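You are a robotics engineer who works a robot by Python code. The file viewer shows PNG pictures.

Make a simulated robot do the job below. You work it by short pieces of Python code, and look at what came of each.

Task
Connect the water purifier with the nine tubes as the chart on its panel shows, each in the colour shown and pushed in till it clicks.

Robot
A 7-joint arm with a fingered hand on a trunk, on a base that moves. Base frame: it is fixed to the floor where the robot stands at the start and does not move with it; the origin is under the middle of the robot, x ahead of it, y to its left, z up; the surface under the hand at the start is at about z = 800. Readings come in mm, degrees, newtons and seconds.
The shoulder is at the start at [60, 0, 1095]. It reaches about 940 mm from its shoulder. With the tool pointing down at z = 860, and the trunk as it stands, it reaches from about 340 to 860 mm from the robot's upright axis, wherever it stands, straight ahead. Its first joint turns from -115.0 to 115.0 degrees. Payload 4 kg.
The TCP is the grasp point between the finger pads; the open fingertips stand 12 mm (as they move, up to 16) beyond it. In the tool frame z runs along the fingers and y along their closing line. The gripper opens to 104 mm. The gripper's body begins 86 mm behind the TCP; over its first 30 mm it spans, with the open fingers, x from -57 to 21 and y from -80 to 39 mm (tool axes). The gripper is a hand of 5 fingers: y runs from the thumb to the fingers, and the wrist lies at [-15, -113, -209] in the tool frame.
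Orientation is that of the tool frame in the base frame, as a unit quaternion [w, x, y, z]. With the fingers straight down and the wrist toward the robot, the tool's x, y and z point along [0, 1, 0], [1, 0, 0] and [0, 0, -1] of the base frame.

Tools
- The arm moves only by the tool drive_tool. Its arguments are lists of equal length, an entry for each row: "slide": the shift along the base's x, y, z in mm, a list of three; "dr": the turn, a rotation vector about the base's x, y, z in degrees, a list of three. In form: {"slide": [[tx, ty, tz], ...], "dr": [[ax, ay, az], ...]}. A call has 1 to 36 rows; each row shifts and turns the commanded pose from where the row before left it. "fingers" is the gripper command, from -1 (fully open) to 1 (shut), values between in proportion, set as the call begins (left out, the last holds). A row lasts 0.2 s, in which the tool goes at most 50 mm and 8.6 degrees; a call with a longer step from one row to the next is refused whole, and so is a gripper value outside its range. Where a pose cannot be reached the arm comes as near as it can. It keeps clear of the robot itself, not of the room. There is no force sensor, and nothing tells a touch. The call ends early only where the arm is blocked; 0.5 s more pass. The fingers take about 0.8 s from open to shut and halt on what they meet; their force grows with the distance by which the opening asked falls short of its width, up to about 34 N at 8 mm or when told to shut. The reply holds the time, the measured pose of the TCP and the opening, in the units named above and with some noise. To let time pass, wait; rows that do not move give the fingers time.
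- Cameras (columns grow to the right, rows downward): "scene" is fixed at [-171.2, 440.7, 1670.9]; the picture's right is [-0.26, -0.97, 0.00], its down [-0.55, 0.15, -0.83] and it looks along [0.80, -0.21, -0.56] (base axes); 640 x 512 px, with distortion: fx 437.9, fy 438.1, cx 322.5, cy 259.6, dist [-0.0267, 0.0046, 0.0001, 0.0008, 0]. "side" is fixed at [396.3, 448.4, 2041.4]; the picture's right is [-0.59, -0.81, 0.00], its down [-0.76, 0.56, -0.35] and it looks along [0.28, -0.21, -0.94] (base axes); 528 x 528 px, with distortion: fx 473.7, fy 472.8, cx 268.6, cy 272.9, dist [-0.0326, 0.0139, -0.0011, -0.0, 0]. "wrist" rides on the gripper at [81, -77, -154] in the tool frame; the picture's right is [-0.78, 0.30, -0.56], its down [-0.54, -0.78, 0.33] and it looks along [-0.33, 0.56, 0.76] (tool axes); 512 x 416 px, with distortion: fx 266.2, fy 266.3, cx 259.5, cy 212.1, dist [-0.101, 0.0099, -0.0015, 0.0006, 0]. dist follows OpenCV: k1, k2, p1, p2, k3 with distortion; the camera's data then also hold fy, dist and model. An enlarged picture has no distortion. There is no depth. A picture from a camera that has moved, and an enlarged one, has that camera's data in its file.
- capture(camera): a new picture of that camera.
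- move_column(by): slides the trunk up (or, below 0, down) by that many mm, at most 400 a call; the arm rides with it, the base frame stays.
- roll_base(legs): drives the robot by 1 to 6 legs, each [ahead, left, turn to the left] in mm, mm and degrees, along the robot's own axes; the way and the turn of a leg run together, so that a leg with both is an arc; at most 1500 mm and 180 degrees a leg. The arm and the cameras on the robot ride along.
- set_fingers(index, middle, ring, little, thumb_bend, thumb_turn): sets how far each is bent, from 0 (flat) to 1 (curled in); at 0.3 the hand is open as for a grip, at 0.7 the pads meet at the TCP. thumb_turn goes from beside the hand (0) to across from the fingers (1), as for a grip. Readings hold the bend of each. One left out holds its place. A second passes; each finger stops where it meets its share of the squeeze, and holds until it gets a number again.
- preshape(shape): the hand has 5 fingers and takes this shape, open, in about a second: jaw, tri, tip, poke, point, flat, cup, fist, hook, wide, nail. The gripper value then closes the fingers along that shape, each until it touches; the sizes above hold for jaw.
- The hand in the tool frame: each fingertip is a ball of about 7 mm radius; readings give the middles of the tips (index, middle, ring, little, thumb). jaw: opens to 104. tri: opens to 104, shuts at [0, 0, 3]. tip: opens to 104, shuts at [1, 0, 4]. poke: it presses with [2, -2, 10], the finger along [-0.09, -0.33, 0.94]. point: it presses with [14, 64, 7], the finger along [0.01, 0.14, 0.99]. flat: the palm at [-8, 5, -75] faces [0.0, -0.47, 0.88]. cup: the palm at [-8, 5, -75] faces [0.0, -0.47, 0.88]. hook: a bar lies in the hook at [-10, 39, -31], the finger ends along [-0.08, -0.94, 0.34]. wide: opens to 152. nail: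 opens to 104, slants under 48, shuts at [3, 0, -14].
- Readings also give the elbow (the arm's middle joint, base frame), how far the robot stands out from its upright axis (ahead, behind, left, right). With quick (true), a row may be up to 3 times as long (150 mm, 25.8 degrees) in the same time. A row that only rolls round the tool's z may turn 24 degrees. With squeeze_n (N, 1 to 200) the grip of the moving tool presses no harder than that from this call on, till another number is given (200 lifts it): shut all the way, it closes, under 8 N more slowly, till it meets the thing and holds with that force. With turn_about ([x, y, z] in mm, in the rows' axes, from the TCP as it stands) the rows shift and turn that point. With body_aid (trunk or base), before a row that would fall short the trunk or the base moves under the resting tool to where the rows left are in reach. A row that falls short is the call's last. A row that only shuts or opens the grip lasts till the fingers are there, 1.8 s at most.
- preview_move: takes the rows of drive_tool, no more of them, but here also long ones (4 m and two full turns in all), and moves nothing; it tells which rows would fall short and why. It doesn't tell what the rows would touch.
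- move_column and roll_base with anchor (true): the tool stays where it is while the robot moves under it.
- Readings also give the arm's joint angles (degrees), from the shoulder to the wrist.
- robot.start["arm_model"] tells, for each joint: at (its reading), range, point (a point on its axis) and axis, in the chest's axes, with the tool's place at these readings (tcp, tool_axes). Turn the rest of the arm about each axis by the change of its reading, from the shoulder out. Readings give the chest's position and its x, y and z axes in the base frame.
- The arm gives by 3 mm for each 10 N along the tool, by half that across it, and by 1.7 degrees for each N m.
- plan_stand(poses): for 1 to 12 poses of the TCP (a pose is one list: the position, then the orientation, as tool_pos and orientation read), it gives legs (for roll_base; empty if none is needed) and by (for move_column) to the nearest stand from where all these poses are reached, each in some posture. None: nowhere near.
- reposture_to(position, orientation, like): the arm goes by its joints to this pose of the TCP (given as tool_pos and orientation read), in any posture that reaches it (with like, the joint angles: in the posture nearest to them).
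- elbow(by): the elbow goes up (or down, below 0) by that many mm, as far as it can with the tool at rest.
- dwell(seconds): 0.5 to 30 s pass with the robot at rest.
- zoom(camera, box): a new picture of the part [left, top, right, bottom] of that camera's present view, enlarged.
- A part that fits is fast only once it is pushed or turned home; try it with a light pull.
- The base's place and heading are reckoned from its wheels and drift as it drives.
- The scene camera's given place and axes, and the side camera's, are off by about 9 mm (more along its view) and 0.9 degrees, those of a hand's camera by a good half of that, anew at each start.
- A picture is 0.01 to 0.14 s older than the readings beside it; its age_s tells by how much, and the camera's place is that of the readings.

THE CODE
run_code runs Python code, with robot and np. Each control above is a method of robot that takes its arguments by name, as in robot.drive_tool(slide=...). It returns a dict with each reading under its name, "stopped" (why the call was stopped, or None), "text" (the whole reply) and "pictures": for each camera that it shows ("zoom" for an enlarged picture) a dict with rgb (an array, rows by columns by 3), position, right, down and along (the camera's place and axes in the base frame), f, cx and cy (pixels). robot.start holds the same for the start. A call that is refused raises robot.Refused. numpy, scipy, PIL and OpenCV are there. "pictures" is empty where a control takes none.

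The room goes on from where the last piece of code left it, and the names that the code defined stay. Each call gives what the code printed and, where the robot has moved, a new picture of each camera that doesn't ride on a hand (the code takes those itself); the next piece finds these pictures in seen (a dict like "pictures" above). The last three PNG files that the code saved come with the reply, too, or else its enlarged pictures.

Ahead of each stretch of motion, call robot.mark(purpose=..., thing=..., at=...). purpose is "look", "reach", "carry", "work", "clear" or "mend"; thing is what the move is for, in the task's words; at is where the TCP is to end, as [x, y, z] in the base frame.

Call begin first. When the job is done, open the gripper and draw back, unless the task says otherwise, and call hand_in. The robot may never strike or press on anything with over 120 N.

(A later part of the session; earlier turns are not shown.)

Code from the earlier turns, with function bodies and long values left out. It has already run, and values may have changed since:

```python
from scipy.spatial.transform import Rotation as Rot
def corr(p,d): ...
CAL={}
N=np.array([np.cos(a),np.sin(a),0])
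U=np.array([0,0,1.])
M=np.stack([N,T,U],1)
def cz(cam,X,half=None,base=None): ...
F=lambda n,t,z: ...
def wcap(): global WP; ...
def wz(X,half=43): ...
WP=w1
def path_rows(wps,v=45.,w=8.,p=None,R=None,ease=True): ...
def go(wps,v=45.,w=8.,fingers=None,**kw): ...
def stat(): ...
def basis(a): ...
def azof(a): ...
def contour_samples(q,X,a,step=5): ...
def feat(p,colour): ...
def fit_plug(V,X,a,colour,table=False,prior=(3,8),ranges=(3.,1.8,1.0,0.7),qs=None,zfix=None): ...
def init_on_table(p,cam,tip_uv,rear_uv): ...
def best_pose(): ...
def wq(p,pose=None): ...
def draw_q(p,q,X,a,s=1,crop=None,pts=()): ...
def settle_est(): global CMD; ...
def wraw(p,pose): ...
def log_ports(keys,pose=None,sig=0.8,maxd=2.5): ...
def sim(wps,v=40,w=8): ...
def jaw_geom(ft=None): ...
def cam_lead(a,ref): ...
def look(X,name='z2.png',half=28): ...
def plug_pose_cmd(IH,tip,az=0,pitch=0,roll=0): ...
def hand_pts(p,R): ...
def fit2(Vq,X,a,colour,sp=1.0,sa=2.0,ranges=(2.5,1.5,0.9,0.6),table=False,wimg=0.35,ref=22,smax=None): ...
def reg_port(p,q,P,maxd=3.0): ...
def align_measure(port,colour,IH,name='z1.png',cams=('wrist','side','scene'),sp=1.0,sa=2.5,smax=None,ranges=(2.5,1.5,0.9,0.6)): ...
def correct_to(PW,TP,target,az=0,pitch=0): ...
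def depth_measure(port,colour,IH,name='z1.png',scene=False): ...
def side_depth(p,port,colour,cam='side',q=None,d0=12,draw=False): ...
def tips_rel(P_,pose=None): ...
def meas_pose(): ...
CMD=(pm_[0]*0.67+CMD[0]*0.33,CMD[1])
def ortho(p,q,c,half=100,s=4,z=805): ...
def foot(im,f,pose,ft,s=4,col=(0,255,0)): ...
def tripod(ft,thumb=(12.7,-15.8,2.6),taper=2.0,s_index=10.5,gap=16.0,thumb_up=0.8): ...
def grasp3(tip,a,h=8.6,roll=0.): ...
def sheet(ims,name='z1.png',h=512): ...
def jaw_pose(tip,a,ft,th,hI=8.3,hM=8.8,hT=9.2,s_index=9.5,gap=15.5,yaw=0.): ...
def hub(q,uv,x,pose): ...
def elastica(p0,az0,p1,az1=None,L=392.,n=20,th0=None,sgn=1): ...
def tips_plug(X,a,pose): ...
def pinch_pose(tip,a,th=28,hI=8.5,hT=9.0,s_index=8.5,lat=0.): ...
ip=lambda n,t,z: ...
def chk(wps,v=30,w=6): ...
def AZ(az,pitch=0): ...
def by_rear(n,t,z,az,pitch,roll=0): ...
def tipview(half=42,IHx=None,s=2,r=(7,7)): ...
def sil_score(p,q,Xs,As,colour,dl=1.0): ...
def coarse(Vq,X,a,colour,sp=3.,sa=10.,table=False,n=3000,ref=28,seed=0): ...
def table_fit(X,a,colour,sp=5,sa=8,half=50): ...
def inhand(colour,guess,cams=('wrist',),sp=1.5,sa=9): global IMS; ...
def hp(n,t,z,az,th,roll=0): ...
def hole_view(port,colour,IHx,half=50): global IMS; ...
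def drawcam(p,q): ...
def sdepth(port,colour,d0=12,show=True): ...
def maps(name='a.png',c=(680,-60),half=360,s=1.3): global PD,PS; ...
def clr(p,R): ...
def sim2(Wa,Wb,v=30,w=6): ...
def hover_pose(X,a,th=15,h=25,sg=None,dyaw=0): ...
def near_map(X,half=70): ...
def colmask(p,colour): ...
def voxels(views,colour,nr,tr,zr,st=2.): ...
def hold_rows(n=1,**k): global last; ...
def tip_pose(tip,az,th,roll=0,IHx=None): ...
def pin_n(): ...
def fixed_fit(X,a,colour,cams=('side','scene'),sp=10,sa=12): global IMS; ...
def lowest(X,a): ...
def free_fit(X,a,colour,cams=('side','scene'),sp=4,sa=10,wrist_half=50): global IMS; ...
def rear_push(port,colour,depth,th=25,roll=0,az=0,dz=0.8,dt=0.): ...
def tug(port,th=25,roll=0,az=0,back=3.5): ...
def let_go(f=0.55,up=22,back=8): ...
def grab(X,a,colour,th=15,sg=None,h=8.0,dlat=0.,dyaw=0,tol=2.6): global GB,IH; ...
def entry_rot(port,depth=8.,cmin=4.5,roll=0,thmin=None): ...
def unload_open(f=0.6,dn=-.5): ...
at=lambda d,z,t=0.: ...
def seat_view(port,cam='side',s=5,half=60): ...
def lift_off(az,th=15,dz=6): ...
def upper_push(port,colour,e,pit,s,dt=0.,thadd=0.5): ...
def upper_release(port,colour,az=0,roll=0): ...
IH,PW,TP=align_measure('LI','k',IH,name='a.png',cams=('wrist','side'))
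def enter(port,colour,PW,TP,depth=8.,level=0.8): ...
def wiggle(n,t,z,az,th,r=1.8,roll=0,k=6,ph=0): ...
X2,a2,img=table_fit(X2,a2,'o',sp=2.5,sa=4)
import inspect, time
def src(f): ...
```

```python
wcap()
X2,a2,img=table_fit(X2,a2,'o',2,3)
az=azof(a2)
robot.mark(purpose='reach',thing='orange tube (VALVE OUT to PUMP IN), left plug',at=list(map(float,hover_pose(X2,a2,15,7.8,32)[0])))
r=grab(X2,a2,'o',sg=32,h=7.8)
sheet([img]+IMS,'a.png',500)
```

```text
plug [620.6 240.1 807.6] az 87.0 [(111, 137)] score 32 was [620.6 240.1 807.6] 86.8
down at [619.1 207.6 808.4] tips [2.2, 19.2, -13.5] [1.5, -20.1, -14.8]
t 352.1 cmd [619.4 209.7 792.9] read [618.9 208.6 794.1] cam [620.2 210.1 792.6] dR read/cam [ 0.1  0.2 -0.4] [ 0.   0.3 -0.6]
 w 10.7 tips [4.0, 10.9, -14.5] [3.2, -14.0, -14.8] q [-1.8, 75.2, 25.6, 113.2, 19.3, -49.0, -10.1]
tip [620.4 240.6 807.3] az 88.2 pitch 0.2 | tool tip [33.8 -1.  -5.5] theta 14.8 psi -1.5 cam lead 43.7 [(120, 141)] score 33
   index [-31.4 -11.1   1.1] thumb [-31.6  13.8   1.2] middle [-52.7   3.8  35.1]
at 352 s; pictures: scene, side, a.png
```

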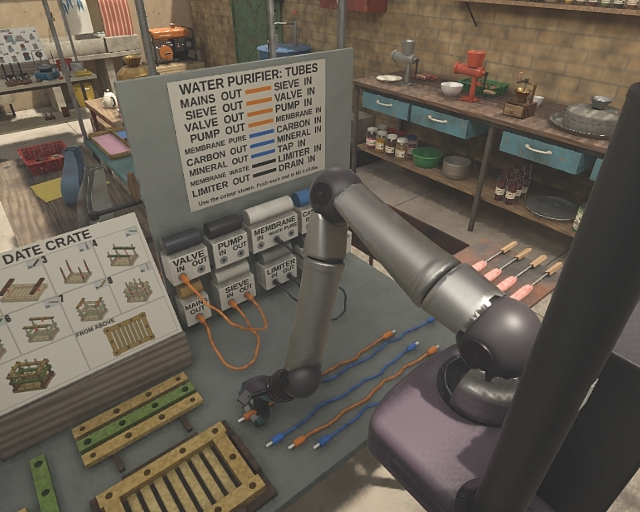

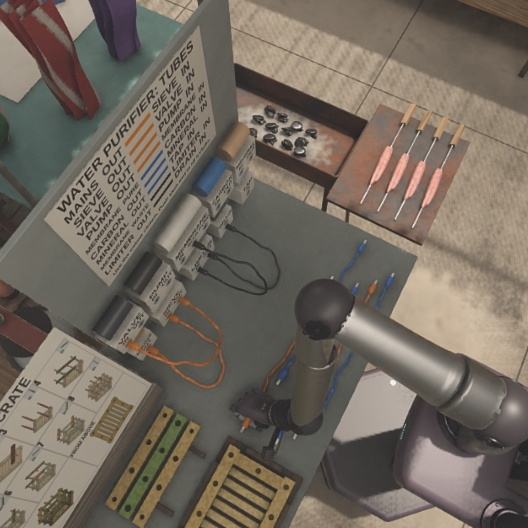

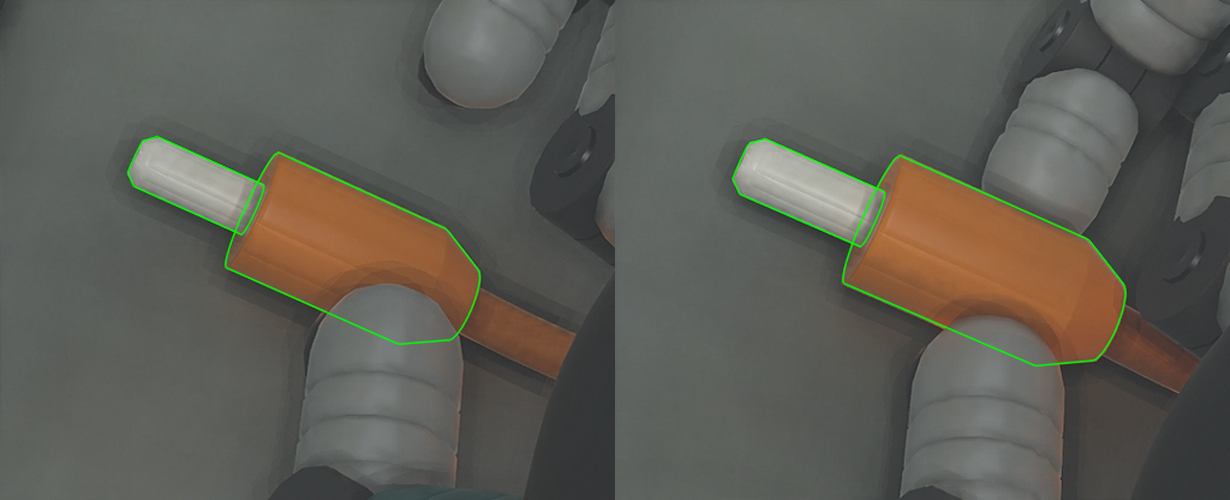

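```python
robot.mark(purpose='carry',thing='orange tube to VALVE OUT',at=list(map(float,hp(867,148,1013,0,17,10)[0])))
W=[hp(624,206,840,az,18),hp(640,195,900,78,27),hp(680,178,970,58,32),hp(755,160,1020,32,29,4),hp(825,150,1022,11,22,8),hp(867,148,1013,0,17,10)]
print(chk(W,22,6))
```

```text
clearance {'cam': 50, 'wrist': 117, 'flange': 64, 'thumb': 47} end q [ -3.  68.  42.  59. 106. -77. -32.] min|J6| 47.0 margin [102.  67. 105.  29.  58.  38. 140.] maxstep 10.0
[[ -0.7  74.1  26.  114.1  18.  -48.6  -9.7]
 [  1.6  71.1  27.2 116.2  16.6 -47.   -8.7]
 [  4.2  69.   29.1 118.3  16.4 -47.5  -6.3]
 [  6.9  66.8  31.  120.1  16.3 -47.7  -3.8]
 [  9.6  64.8  33.  121.7  16.2 -47.8  -1.2]
 [  9.8  62.1  34.6 122.7  21.  -49.1   0.4]
 [  9.9  59.4  36.1 123.2  26.1 -50.    1.8]
 [  9.8  56.9  37.5 123.1  31.4 -50.7   2.8]
 [  9.6  54.8  38.7 122.3  37.  -51.4   3.7]
 [  8.5  52.1  39.4 120.   46.4 -50.6   1.7]
 [  7.4  50.1  39.8 117.   55.8 -50.1  -1.5]
 [  6.5  49.   40.2 113.2  64.8 -50.6  -5.4]
 [  5.5  49.1  40.4 108.6  72.9 -52.4  -9.1]
 [  4.5  50.6  40.6 103.3  79.8 -55.  -12.4]
 [  3.8  52.6  41.   97.2  86.4 -57.9 -16.4]
 [  2.9  55.1  41.4  90.5  92.1 -61.5 -20.1]
 [  1.7  58.   41.7  82.9  97.  -65.7 -23.3]
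 [  0.2  61.5  42.   74.3 101.3 -70.2 -26.7]
 [ -1.7  65.9  42.1  64.2 104.9 -74.7 -30.2]
 [ -2.9  68.3  42.2  58.7 106.4 -77.1 -32. ]]
at 352 s; pictures: none, as the robot has not moved
```

```python
lift_off(az)
go(W,v=22,w=6,fingers=1.0,squeeze_n=26); stat(); wcap()
IH=inhand('o',IH,cams=('wrist','side'),sa=7)
sheet(IMS+[WP['rgb']],'a.png',500)
```

```text
t 357.7 cmd [869.1 150.2 998.3] read [869.3 150.3 999.6] cam [870.2 149.9 999.2] dR read/cam [ 0.1 -0.4  0. ] [ 0.1 -0.5 -0. ]
 w 7.8 tips [3.2, 9.8, -13.6] [3.1, -12.9, -15.9] q [-3.0, 67.0, 41.0, 60.2, 107.3, -76.0, -31.3]
tip [ 899.8  149.2 1017.2] az 2.0 pitch 6.9 | tool tip [34.3 -2.3 -8.3] theta 10.8 psi -3.1 cam lead 58.5 [(118, 140), (19, 61)] score 39
   index [-32.2 -10.3  -0.6] thumb [-31.4  12.4   1.6] middle [-50.    3.3  40.9]
at 358 s; pictures: scene, side, a.png
```

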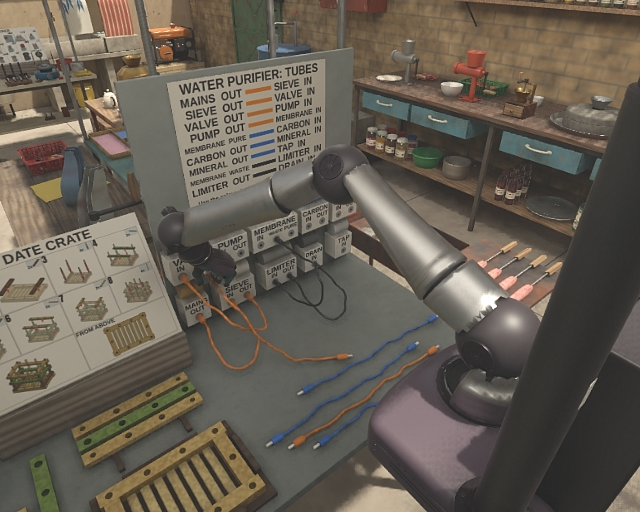

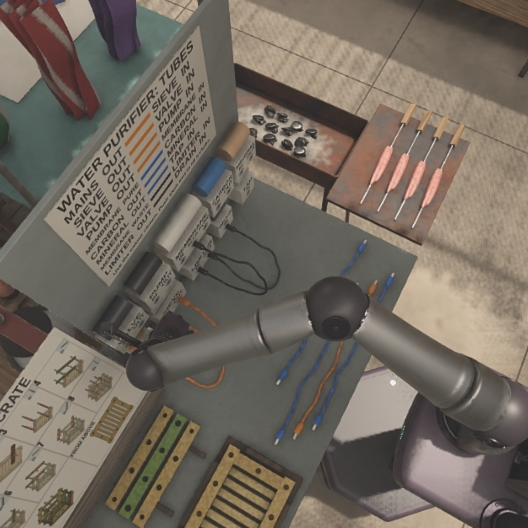

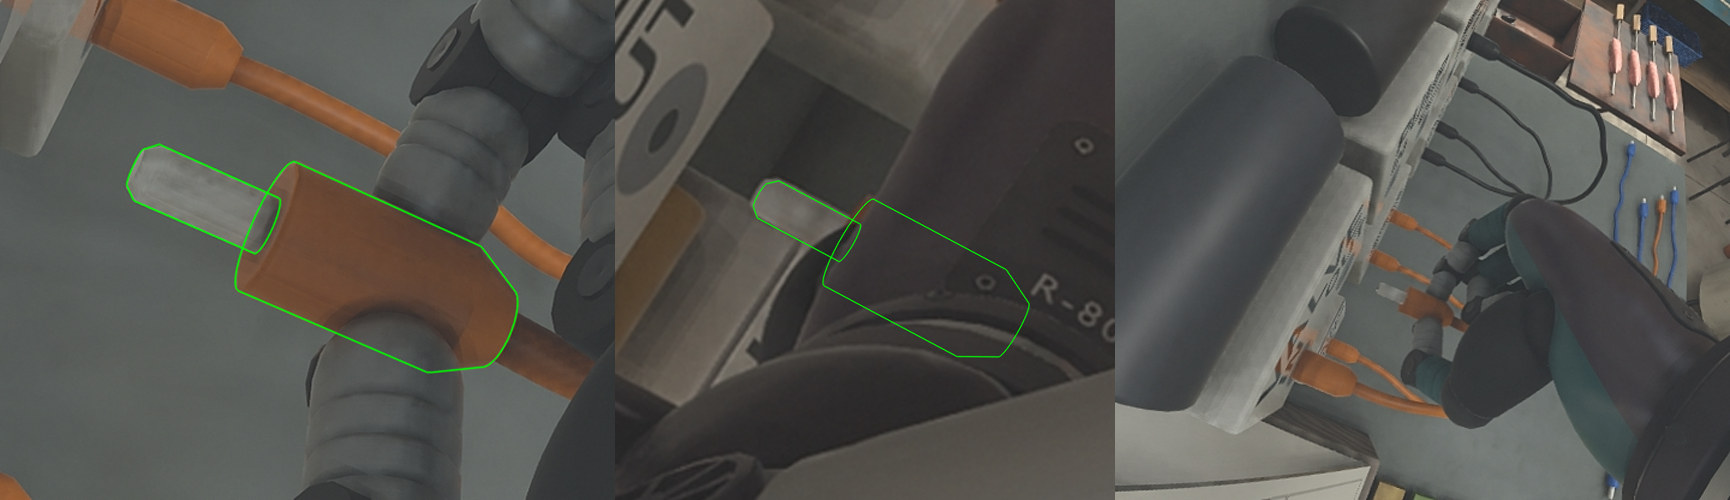

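```python
port='VO'; P_=CAL['P'][port]
eaz,eth,pit=entry_rot(port,depth=15,cmin=5.5,roll=10); sl=np.tan(np.radians(pit))
go([tip_pose(P_+F(-8,0,-7*sl),eaz,eth,10)],v=7); stat(); wcap()
IH=inhand('o',IH,cams=('wrist','side'),sp=.8,sa=2.5)
e=(best_pose()[0]+best_pose()[1]@IH[0]-P_)@M; print('e',e)
sheet(IMS+[WP['rgb']],'a.png',500)
```

```text
entry az -2.4 tilt 14.8 plug pitch 4.5 {'cam': 6, 'wrist': 87, 'flange': 25, 'thumb': 10}
t 359.1 cmd [879.7 149.7 997.9] read [879.7 148.1 997.5] cam [880.7 148.8 998.3] dR read/cam [ 0.2 -0.2 -0.1] [ 0.  -0.2 -0.3]
 w 7.8 tips [3.2, 9.8, -13.6] [3.1, -12.9, -15.9] q [-4.5, 70.0, 41.3, 52.6, 109.2, -79.8, -35.1]
tip [ 910.9  146.7 1015.7] az -0.3 pitch 6.2 | tool tip [34.5 -2.4 -9.1] theta 9.2 psi -3.3 cam lead 63.6 [(117, 140), (12, 60)] score 35
   index [-32.2 -10.3  -0.5] thumb [-31.4  12.4   1.6] middle [-48.9   3.4  41.5]
e [-7.8 -1.   0.3]
at 360 s; pictures: scene, side, a.png
```

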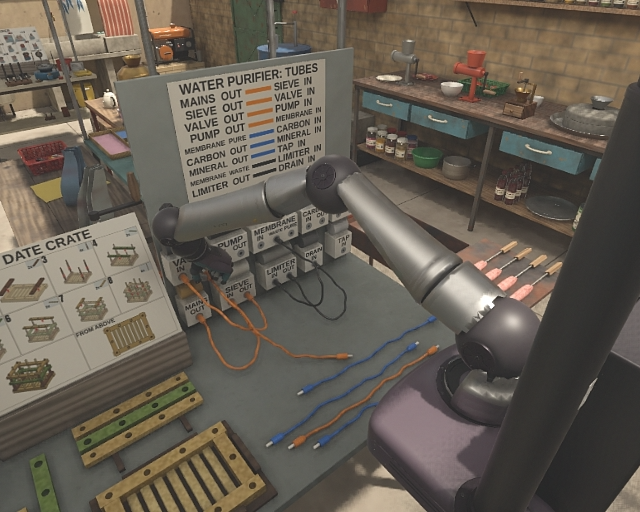

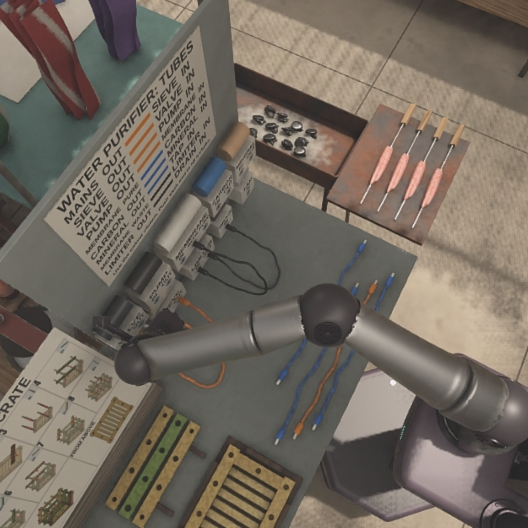

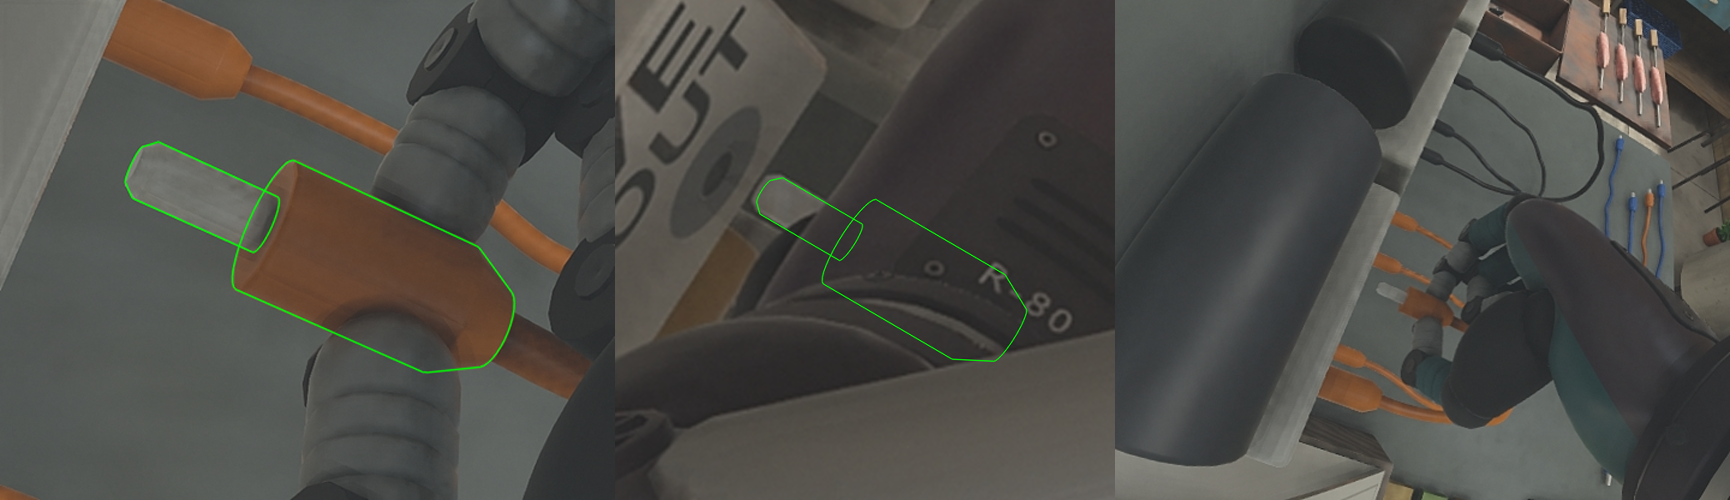

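```python
robot.mark(purpose='work',thing='orange tube into VALVE OUT',at=list(map(float,CMD[0]+N*23)))
r=upper_push(port,'o',e+[.8,-.5,0],6.2,31.7); print(r); wcap()
sheet([wz(P_-16*N,48)['rgb'],WP['rgb']]+seat_view(port)[1:],'a.png',500)
```

```text
t 361.2 cmd [ 894.5  150.4 1000.5] read [ 891.2  150.  1000. ] cam [ 892.8  149.8 1000.2] dR read/cam [ 0.1 -0.1 -0.4] [ 0.  -0.  -0.4]
 w 7.2 tips [3.2, 9.8, -13.6] [1.4, -13.0, -16.4] q [-5.8, 72.0, 41.2, 47.5, 109.2, -81.0, -37.7]
lag [2.6 0.5 0.4]
t 362.9 cmd [ 909.8  150.4 1000.6] read [ 902.5  149.7 1000.3] cam [905.1 149.9 999.7] dR read/cam [ 0.  -0.1 -0.5] [ 0.  -0.1 -0.6]
 w 7.2 tips [4.8, 10.2, -14.6] [0.5, -12.2, -16.3] q [-7.3, 74.4, 41.2, 41.5, 109.1, -82.1, -40.7]
pinch [ 902.1  147.7 1014.8] home at 902.1 lag 6.1
-0.06500538842055903
at 363 s; pictures: scene, side, a.png
```

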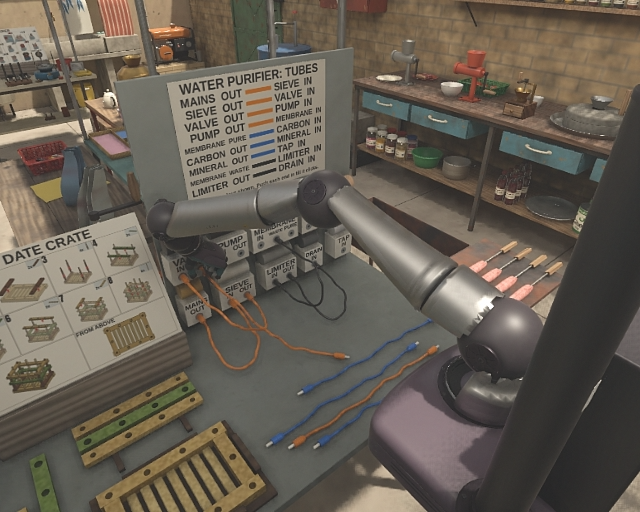

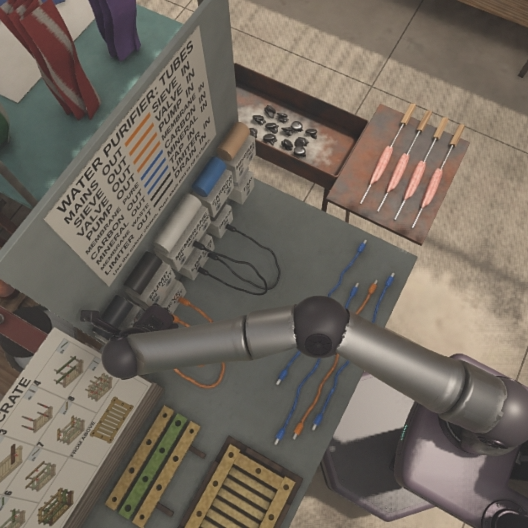

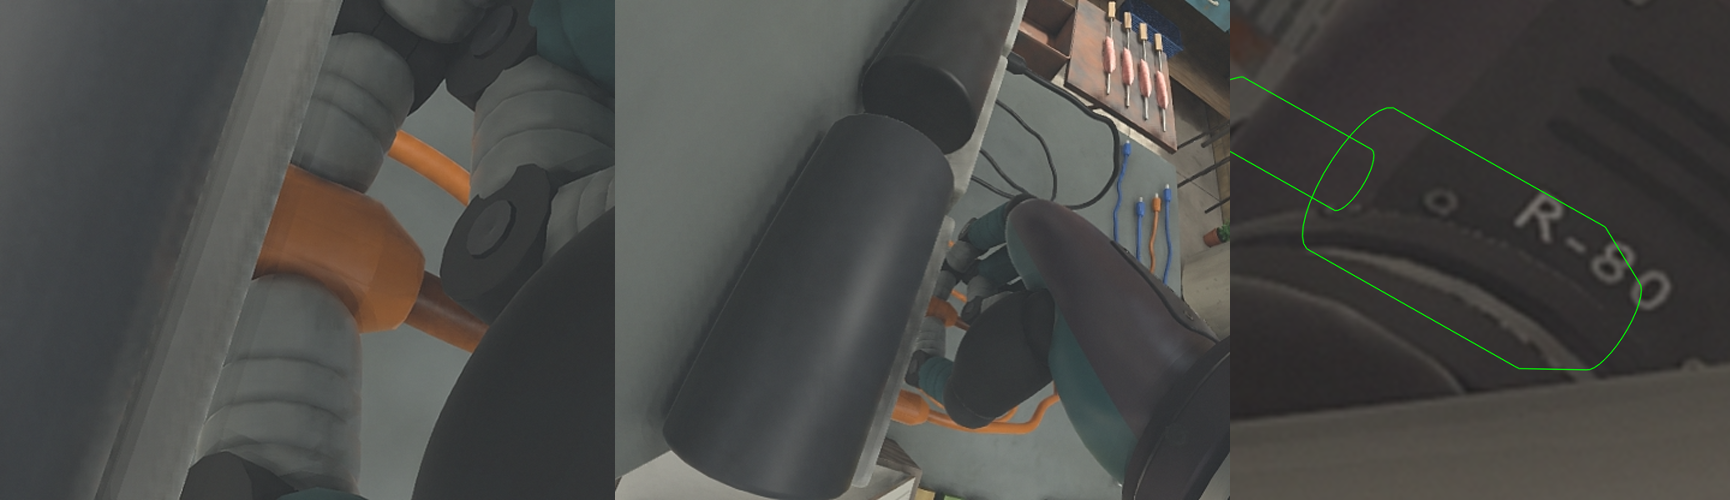

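```python
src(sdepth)
d,i1=sdepth(port,'o',13); print(d)
sheet([i1],'a.png',600)
```

```text
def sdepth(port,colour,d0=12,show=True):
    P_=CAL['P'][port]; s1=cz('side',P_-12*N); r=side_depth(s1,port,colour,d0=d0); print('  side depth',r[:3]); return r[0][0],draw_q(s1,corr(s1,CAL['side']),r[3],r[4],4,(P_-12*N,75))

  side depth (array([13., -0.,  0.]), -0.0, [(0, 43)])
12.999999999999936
at 363 s; pictures: a.png
```

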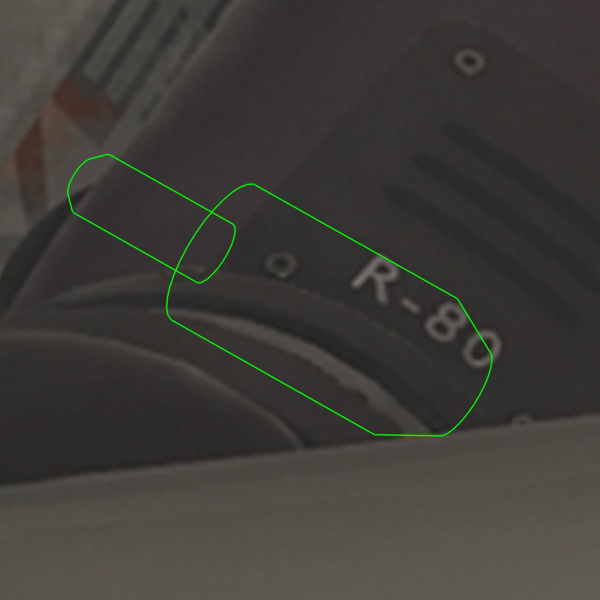

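```python
ims=[]
for k in ['VO','VI']:
    Pk=CAL['P'][k]; p=wz(Pk-22*N,40); q=wq(p,best_pose())
    ims.append(draw_q(p,q,Pk+15.1*N,N))
    try:
        X_,a_,inf=fit2([(p,q)],Pk+14*N,N,'o',1.5,2,ranges=(2.5,1.5,1.,.7)); print(k,(X_-Pk)@M,azof(a_),inf)
    except Exception as ex: print(ex)
sheet(ims,'a.png',700)
```

```text
VO [14. -0.  0.] -1.0526807760573123e-15 [(15, 155)]
VI [14. -0.  0.] -1.0526807760573123e-15 [(25, 159)]
at 363 s; pictures: a.png
```

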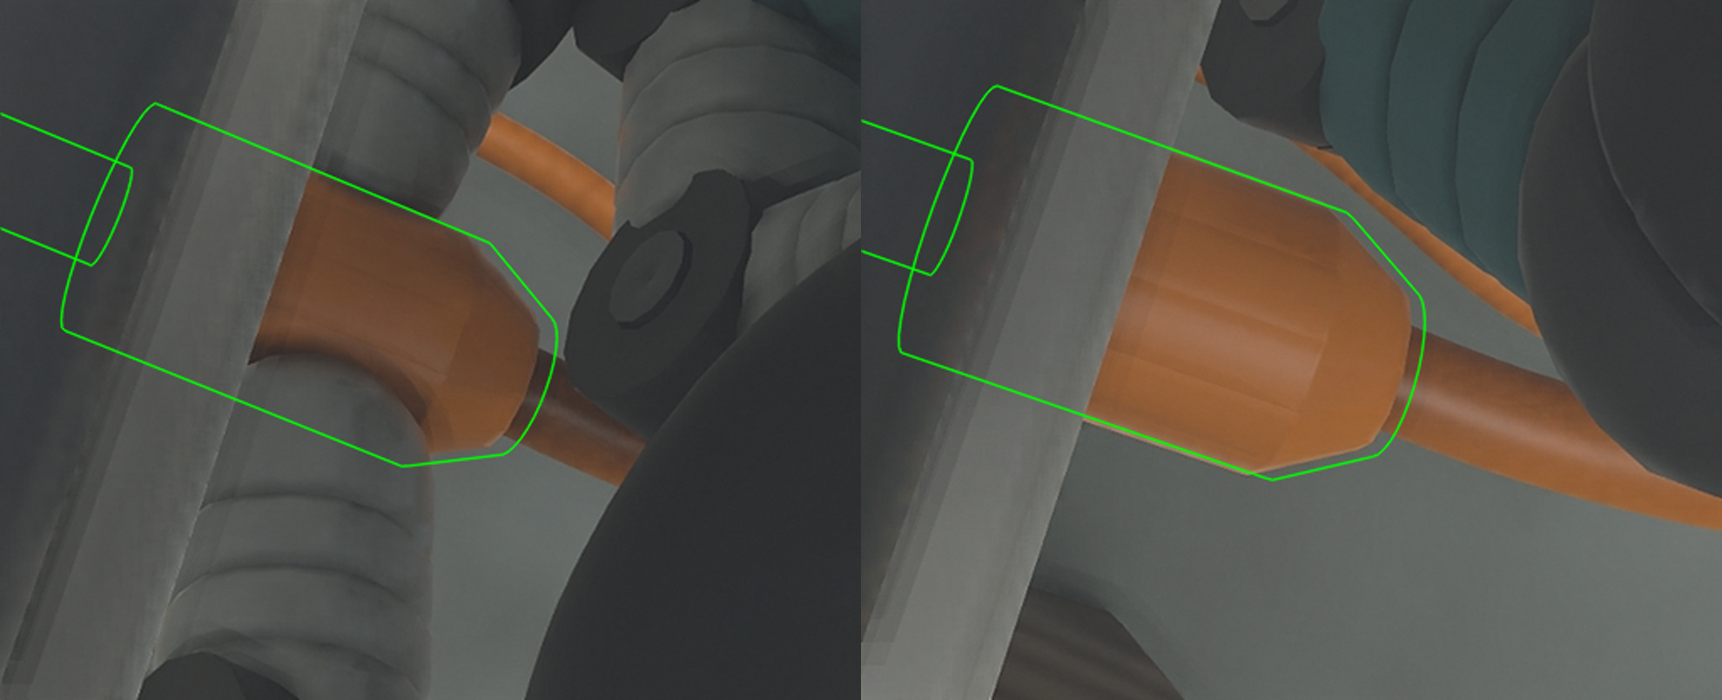

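```python
ims=upper_release('VO','o',eaz,10)
sheet(ims,'z1.png',500)
maps()
```

```text
t 364.1 cmd [ 899.2  150.4 1000.6] read [900.3 149.6 999.2] cam [ 902.5  150.1 1000.5] dR read/cam [ 0.1 -0.3 -0.3] [ 0.1 -0.2 -0.5]
 w 7.2 tips [4.8, 10.2, -14.6] [2.3, -12.9, -15.6] q [-6.5, 73.1, 41.3, 44.6, 109.0, -81.4, -39.1]
pulled [-2.4  0.  -0.2]
t 366.8 cmd [ 887.   149.7 1004. ] read [ 886.   149.5 1005.2] cam [ 887.1  148.9 1004.3] dR read/cam [ 0.  -0.2 -0.2] [-0.  -0.1 -0.3]
 w 24.2 tips [2.1, 19.6, -13.3] [2.4, -19.6, -14.9] q [-4.5, 67.2, 39.1, 59.6, 104.3, -74.2, -23.6]
at 367 s; pictures: scene, side, z1.png, a.png
```

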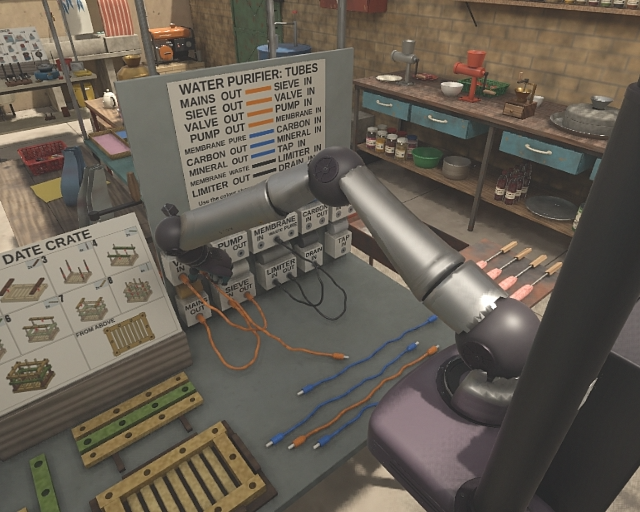

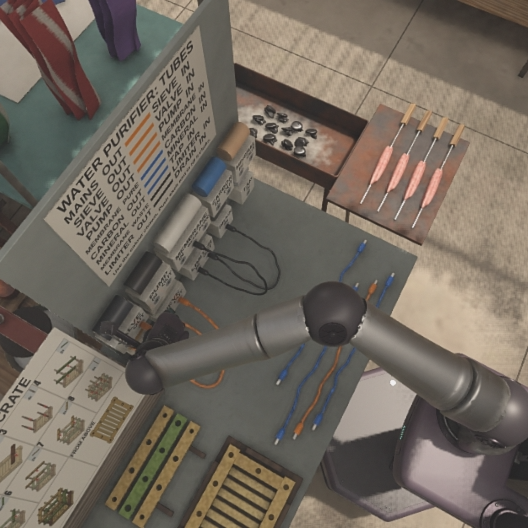

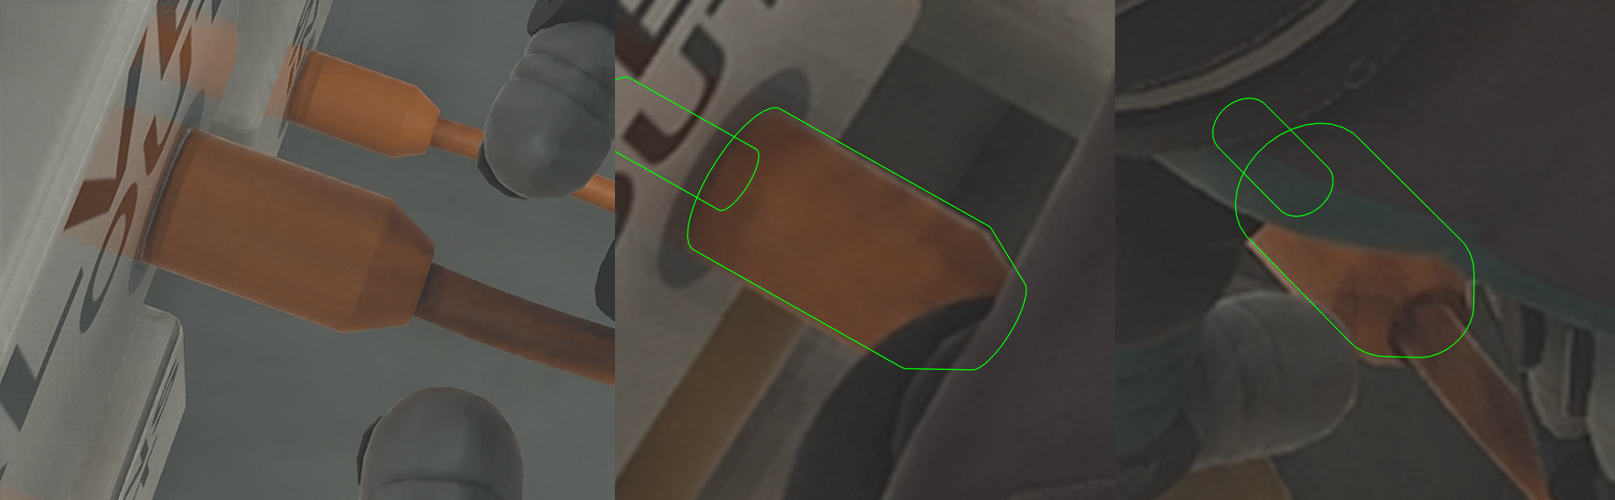

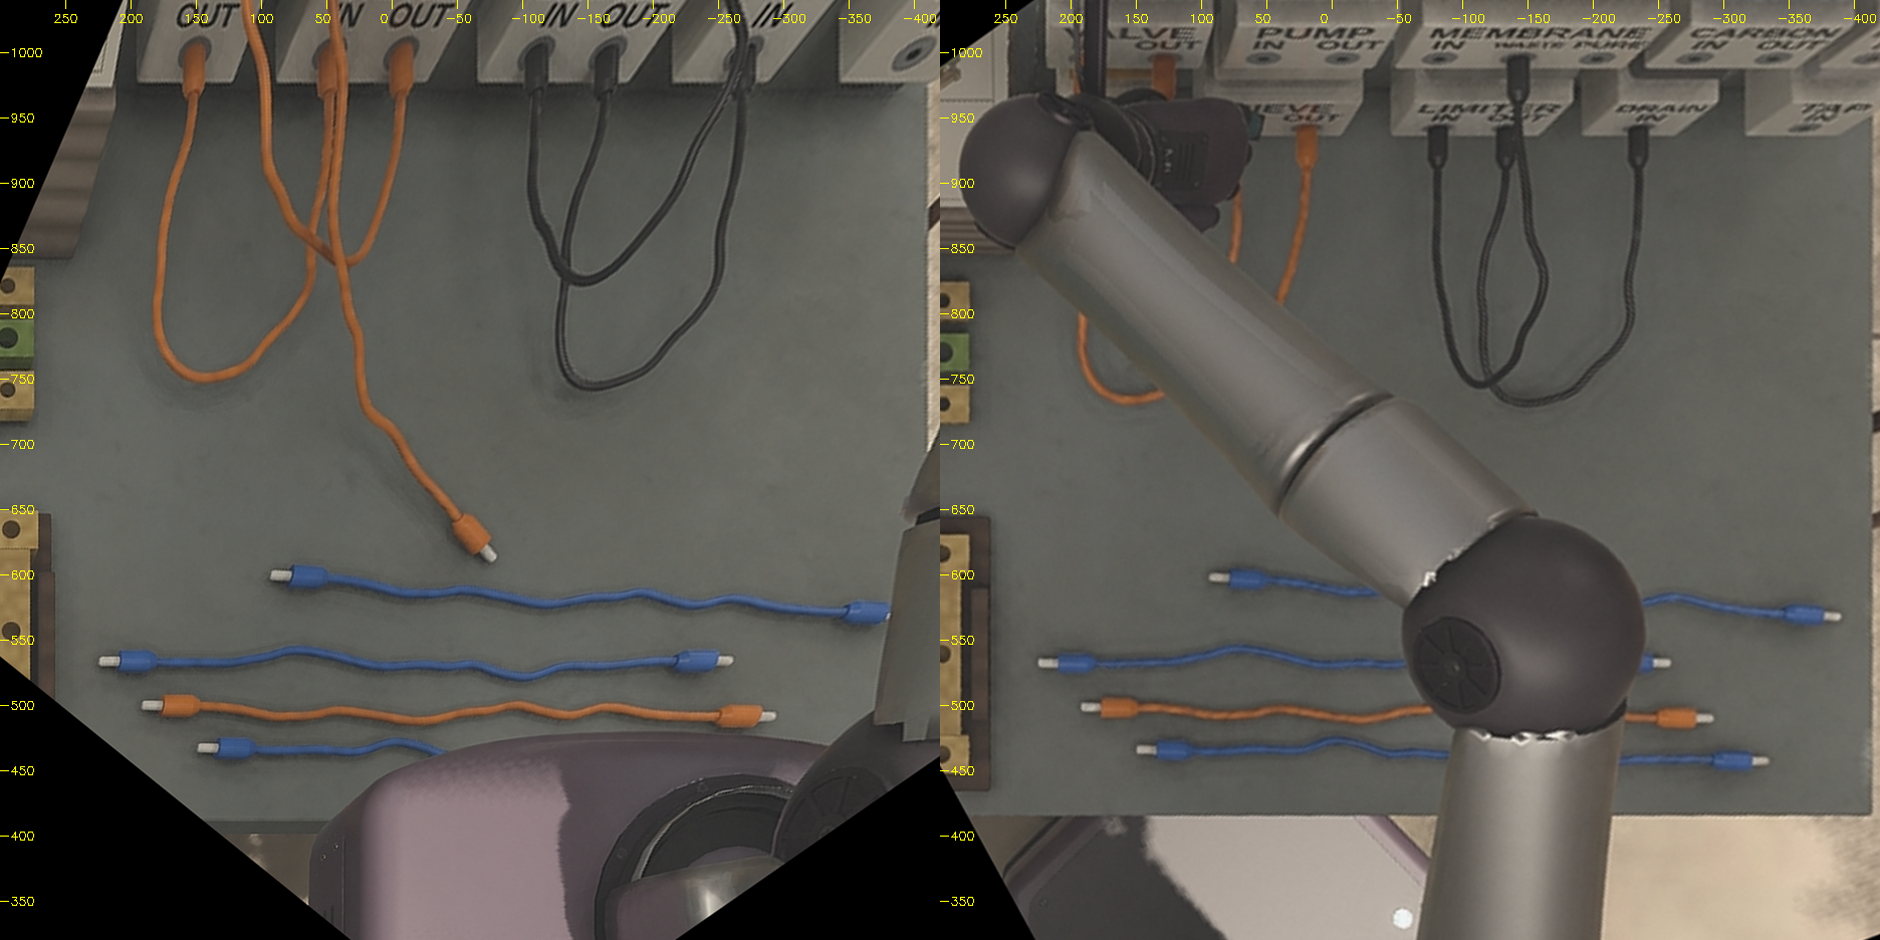

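```python
X=F(611,-79,806); a=AZ(-137)*np.cos(np.radians(8))-U*np.sin(np.radians(8))
X2,a2=free_fit(X,a,'o',cams=('scene',),sp=4,sa=10)
i0=IMS[0]
Xt,at_=fixed_fit(X,AZ(-137),'o',cams=('scene',),sp=5,sa=10)
wcap()
sheet([i0,IMS[0],WP['rgb']],'a.png',600)
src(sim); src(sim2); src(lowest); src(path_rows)
```

```text
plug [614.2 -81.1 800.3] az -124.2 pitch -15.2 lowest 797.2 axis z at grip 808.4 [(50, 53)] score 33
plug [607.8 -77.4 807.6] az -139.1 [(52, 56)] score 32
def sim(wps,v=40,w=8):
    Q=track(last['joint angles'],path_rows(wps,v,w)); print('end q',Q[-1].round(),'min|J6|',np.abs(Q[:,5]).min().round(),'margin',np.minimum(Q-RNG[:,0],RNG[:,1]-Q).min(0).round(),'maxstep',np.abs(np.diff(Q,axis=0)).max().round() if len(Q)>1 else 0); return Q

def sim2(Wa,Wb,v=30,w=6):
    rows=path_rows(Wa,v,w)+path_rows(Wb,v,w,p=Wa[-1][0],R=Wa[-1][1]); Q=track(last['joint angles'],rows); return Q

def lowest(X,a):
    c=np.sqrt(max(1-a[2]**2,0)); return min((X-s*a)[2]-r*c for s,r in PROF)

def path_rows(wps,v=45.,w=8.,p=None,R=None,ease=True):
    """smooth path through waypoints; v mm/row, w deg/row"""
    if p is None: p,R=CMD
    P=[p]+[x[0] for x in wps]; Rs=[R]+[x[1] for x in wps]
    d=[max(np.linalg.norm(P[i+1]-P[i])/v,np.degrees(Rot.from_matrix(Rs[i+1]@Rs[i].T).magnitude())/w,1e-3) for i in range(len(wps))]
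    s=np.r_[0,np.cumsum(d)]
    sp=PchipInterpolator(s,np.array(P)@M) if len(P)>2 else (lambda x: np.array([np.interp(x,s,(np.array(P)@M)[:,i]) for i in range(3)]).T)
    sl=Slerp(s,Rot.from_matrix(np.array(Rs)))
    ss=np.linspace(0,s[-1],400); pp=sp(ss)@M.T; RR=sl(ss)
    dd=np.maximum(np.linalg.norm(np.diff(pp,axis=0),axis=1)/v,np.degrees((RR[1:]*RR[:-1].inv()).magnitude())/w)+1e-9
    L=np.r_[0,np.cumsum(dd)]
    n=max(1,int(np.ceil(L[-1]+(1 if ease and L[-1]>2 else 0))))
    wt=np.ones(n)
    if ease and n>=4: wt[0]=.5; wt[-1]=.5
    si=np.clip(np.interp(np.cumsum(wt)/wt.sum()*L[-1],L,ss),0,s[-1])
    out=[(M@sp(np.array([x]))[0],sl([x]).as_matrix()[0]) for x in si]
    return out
at 367 s; pictures: a.png
```

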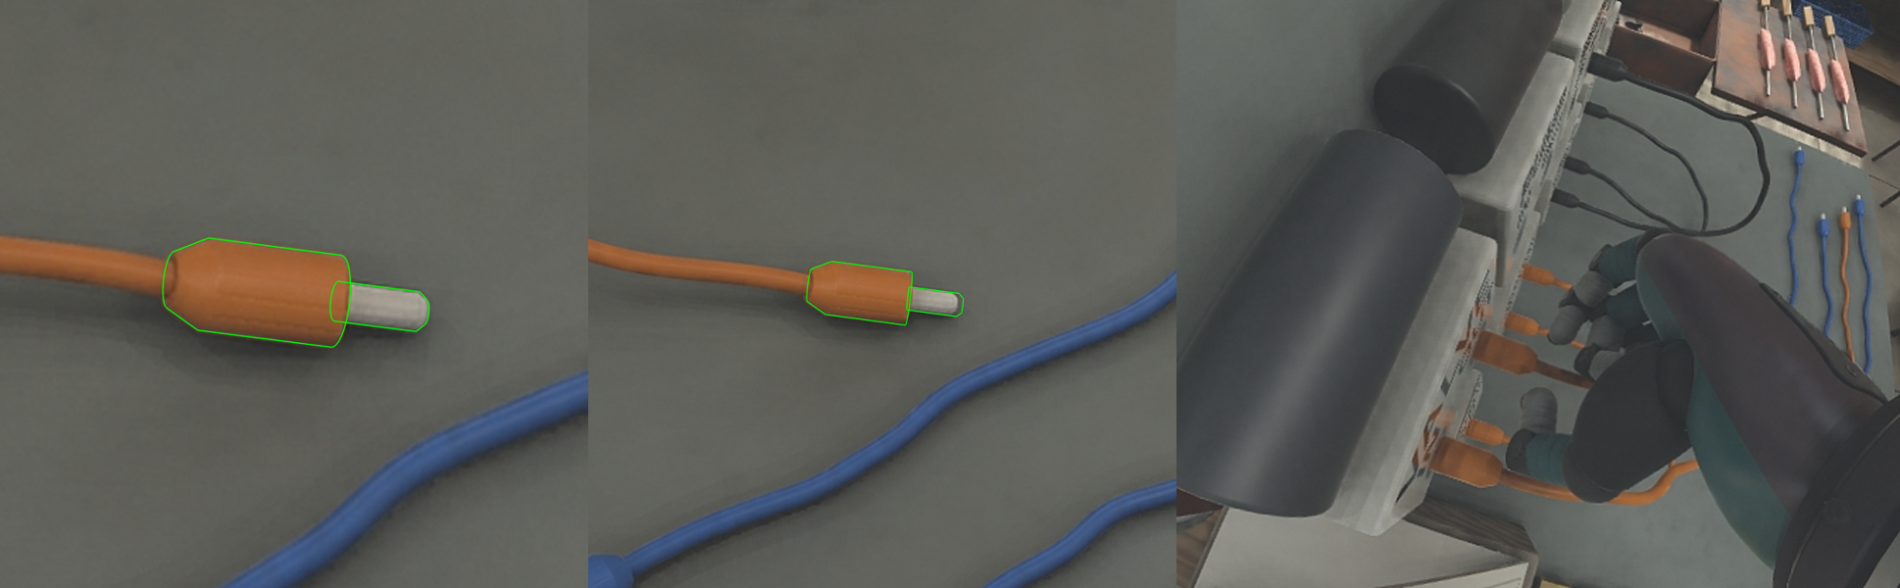

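```python
def drop_to_table(X,a,cam='scene'):
    c=corr(cz(cam,X),CAL[cam]); 
    C=np.array(c['position']) if isinstance(c,dict) else None
    return c
q=corr(cz('scene',X2),CAL['scene']); print(type(q), q.keys() if isinstance(q,dict) else [np.shape(x) for x in q])
```

```text
<class 'dict'> dict_keys(['position', 'right', 'down', 'along', 'f', 'cx', 'cy', 'age_s', 'rgb'])
at 367 s; pictures: 1132_zoom.png
```

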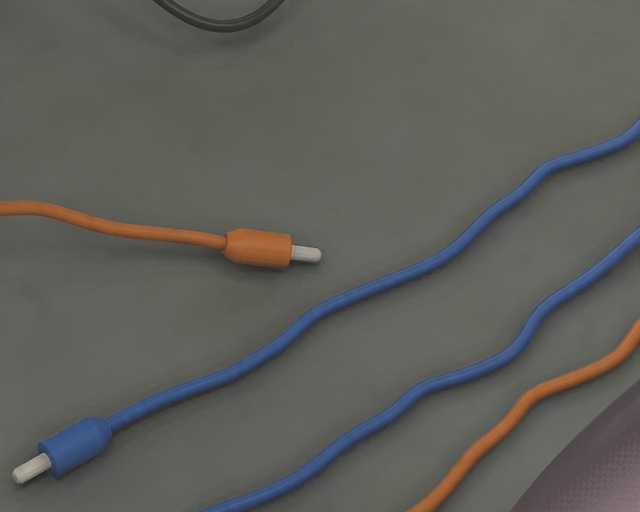

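```python
def slide_ray(X,a,cam='scene',z0=800.):
    C=np.array(corr(cz(cam,X),CAL[cam])['position']); d=(X-C)/np.linalg.norm(X-C); return X+d*(z0-lowest(X,a))/d[2]
X2=slide_ray(X2,a2,'scene',804); print(X2@M)
Wh=hover_pose(X2,a2,11,48,32); az=azof(a2)
W=[hp(862,146,1042,-4,24,8),hp(795,112,1062,-26,22,3),hp(705,25,1025,-70,17),hp(648,-38,925,-110,13),Wh]
Q=chk(W,40,8); print(Q[::3])
```

```text
[609.6 -76.7 807.1]
clearance {'cam': 65, 'wrist': 97, 'flange': 71, 'thumb': 47} end q [ 27.  78.  32.  74. 156. -74.  45.] min|J6| 74.0 margin [ 85.  77. 108.  59.   8.  15. 127.] maxstep 5.0
[[ -4.6  65.2  39.2  61.5 104.9 -76.2 -22.8]
 [ -5.   60.5  38.5  66.4 113.9 -91.7  -7.9]
 [ -0.3  60.3  38.3  68.5 125.5 -98.4   6.8]
 [  6.5  62.2  37.2  70.  136.8 -99.6  20.3]
 [ 15.2  64.9  35.7  73.  146.4 -93.1  32.7]
 [ 23.7  71.7  33.1  74.7 153.7 -81.6  42.4]]
at 367 s; pictures: 1133_zoom.png
```

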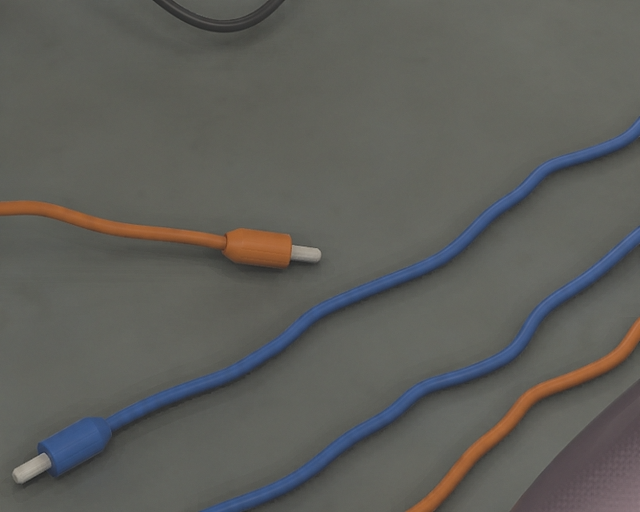

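```python
def preview(W,v=40,w=8):
    rows=path_rows(W,v,w); p,R=CMD; S=[];D=[]
    for pp,RR in rows:
        S.append(list(map(float,pp-p))); D.append(list(map(float,np.degrees(Rot.from_matrix(RR@R.T).as_rotvec())))); p,R=pp,RR
    r=robot.preview_move(slide=S,dr=D); print(len(rows),r['text'][:900]); return r
r=preview(W+[hover_pose(X2,a2,11,10,32)])
```

```text
19 every row is in reach
fingertips at the last pose, as now bent (base frame): [[570.0, 222.0, 810.0], [595.0, 235.0, 841.0], [601.0, 252.0, 845.0], [604.0, 264.0, 849.0], [609.0, 216.0, 811.0]]
at 367 s; pictures: scene, side
```

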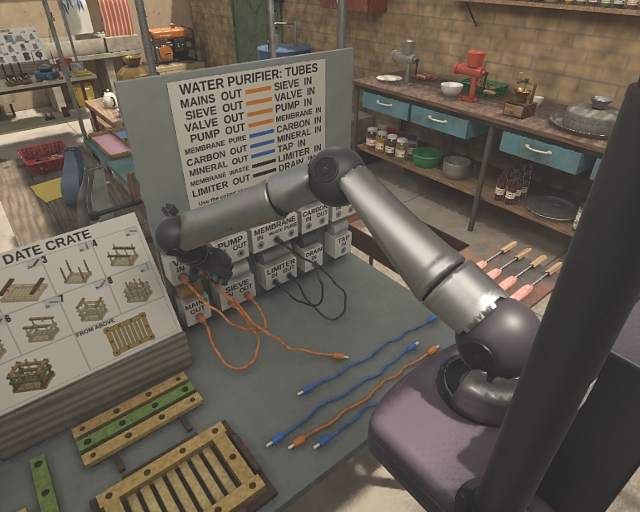

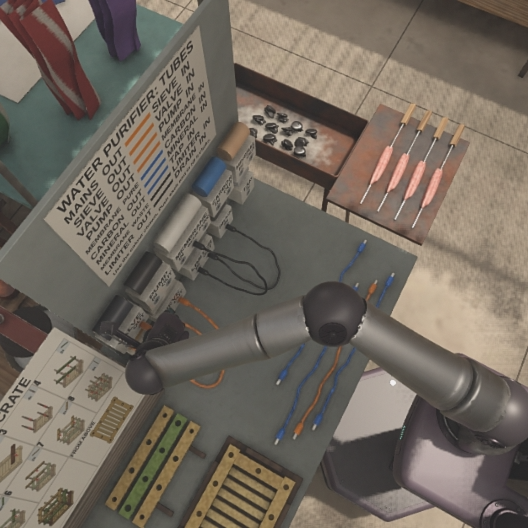

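```python
robot.mark(purpose='reach',thing='orange tube (VALVE OUT to PUMP IN), free plug',at=list(map(float,hover_pose(X2,a2,11,10,32)[0])))
go(W,v=40,w=8,fingers=0.55); stat(); wcap()
X2,a2=free_fit(X2,a2,'o',cams=('wrist','side','scene'),sp=6,sa=12)
sheet(IMS+[WP['rgb']],'a.png',480)
```

```text
t 371.4 cmd [626.3 -51.4 833. ] read [624.  -54.4 833.9] cam [625.3 -55.7 835.4] dR read/cam [-0.2  0.1 -0.2] [-0.3 -0.1 -0.4]
 w 24.2 tips [2.1, 19.6, -13.3] [2.4, -19.6, -14.9] q [33.1, 81.5, 41.9, 74.6, 144.6, -77.7, 51.7]
plug [612.3 -78.  803.9] az -124.6 pitch -15.7 lowest 801.0 axis z at grip 812.3 [(106, 133), (5, 50), (44, 53)] score 59
at 371 s; pictures: scene, side, a.png
```

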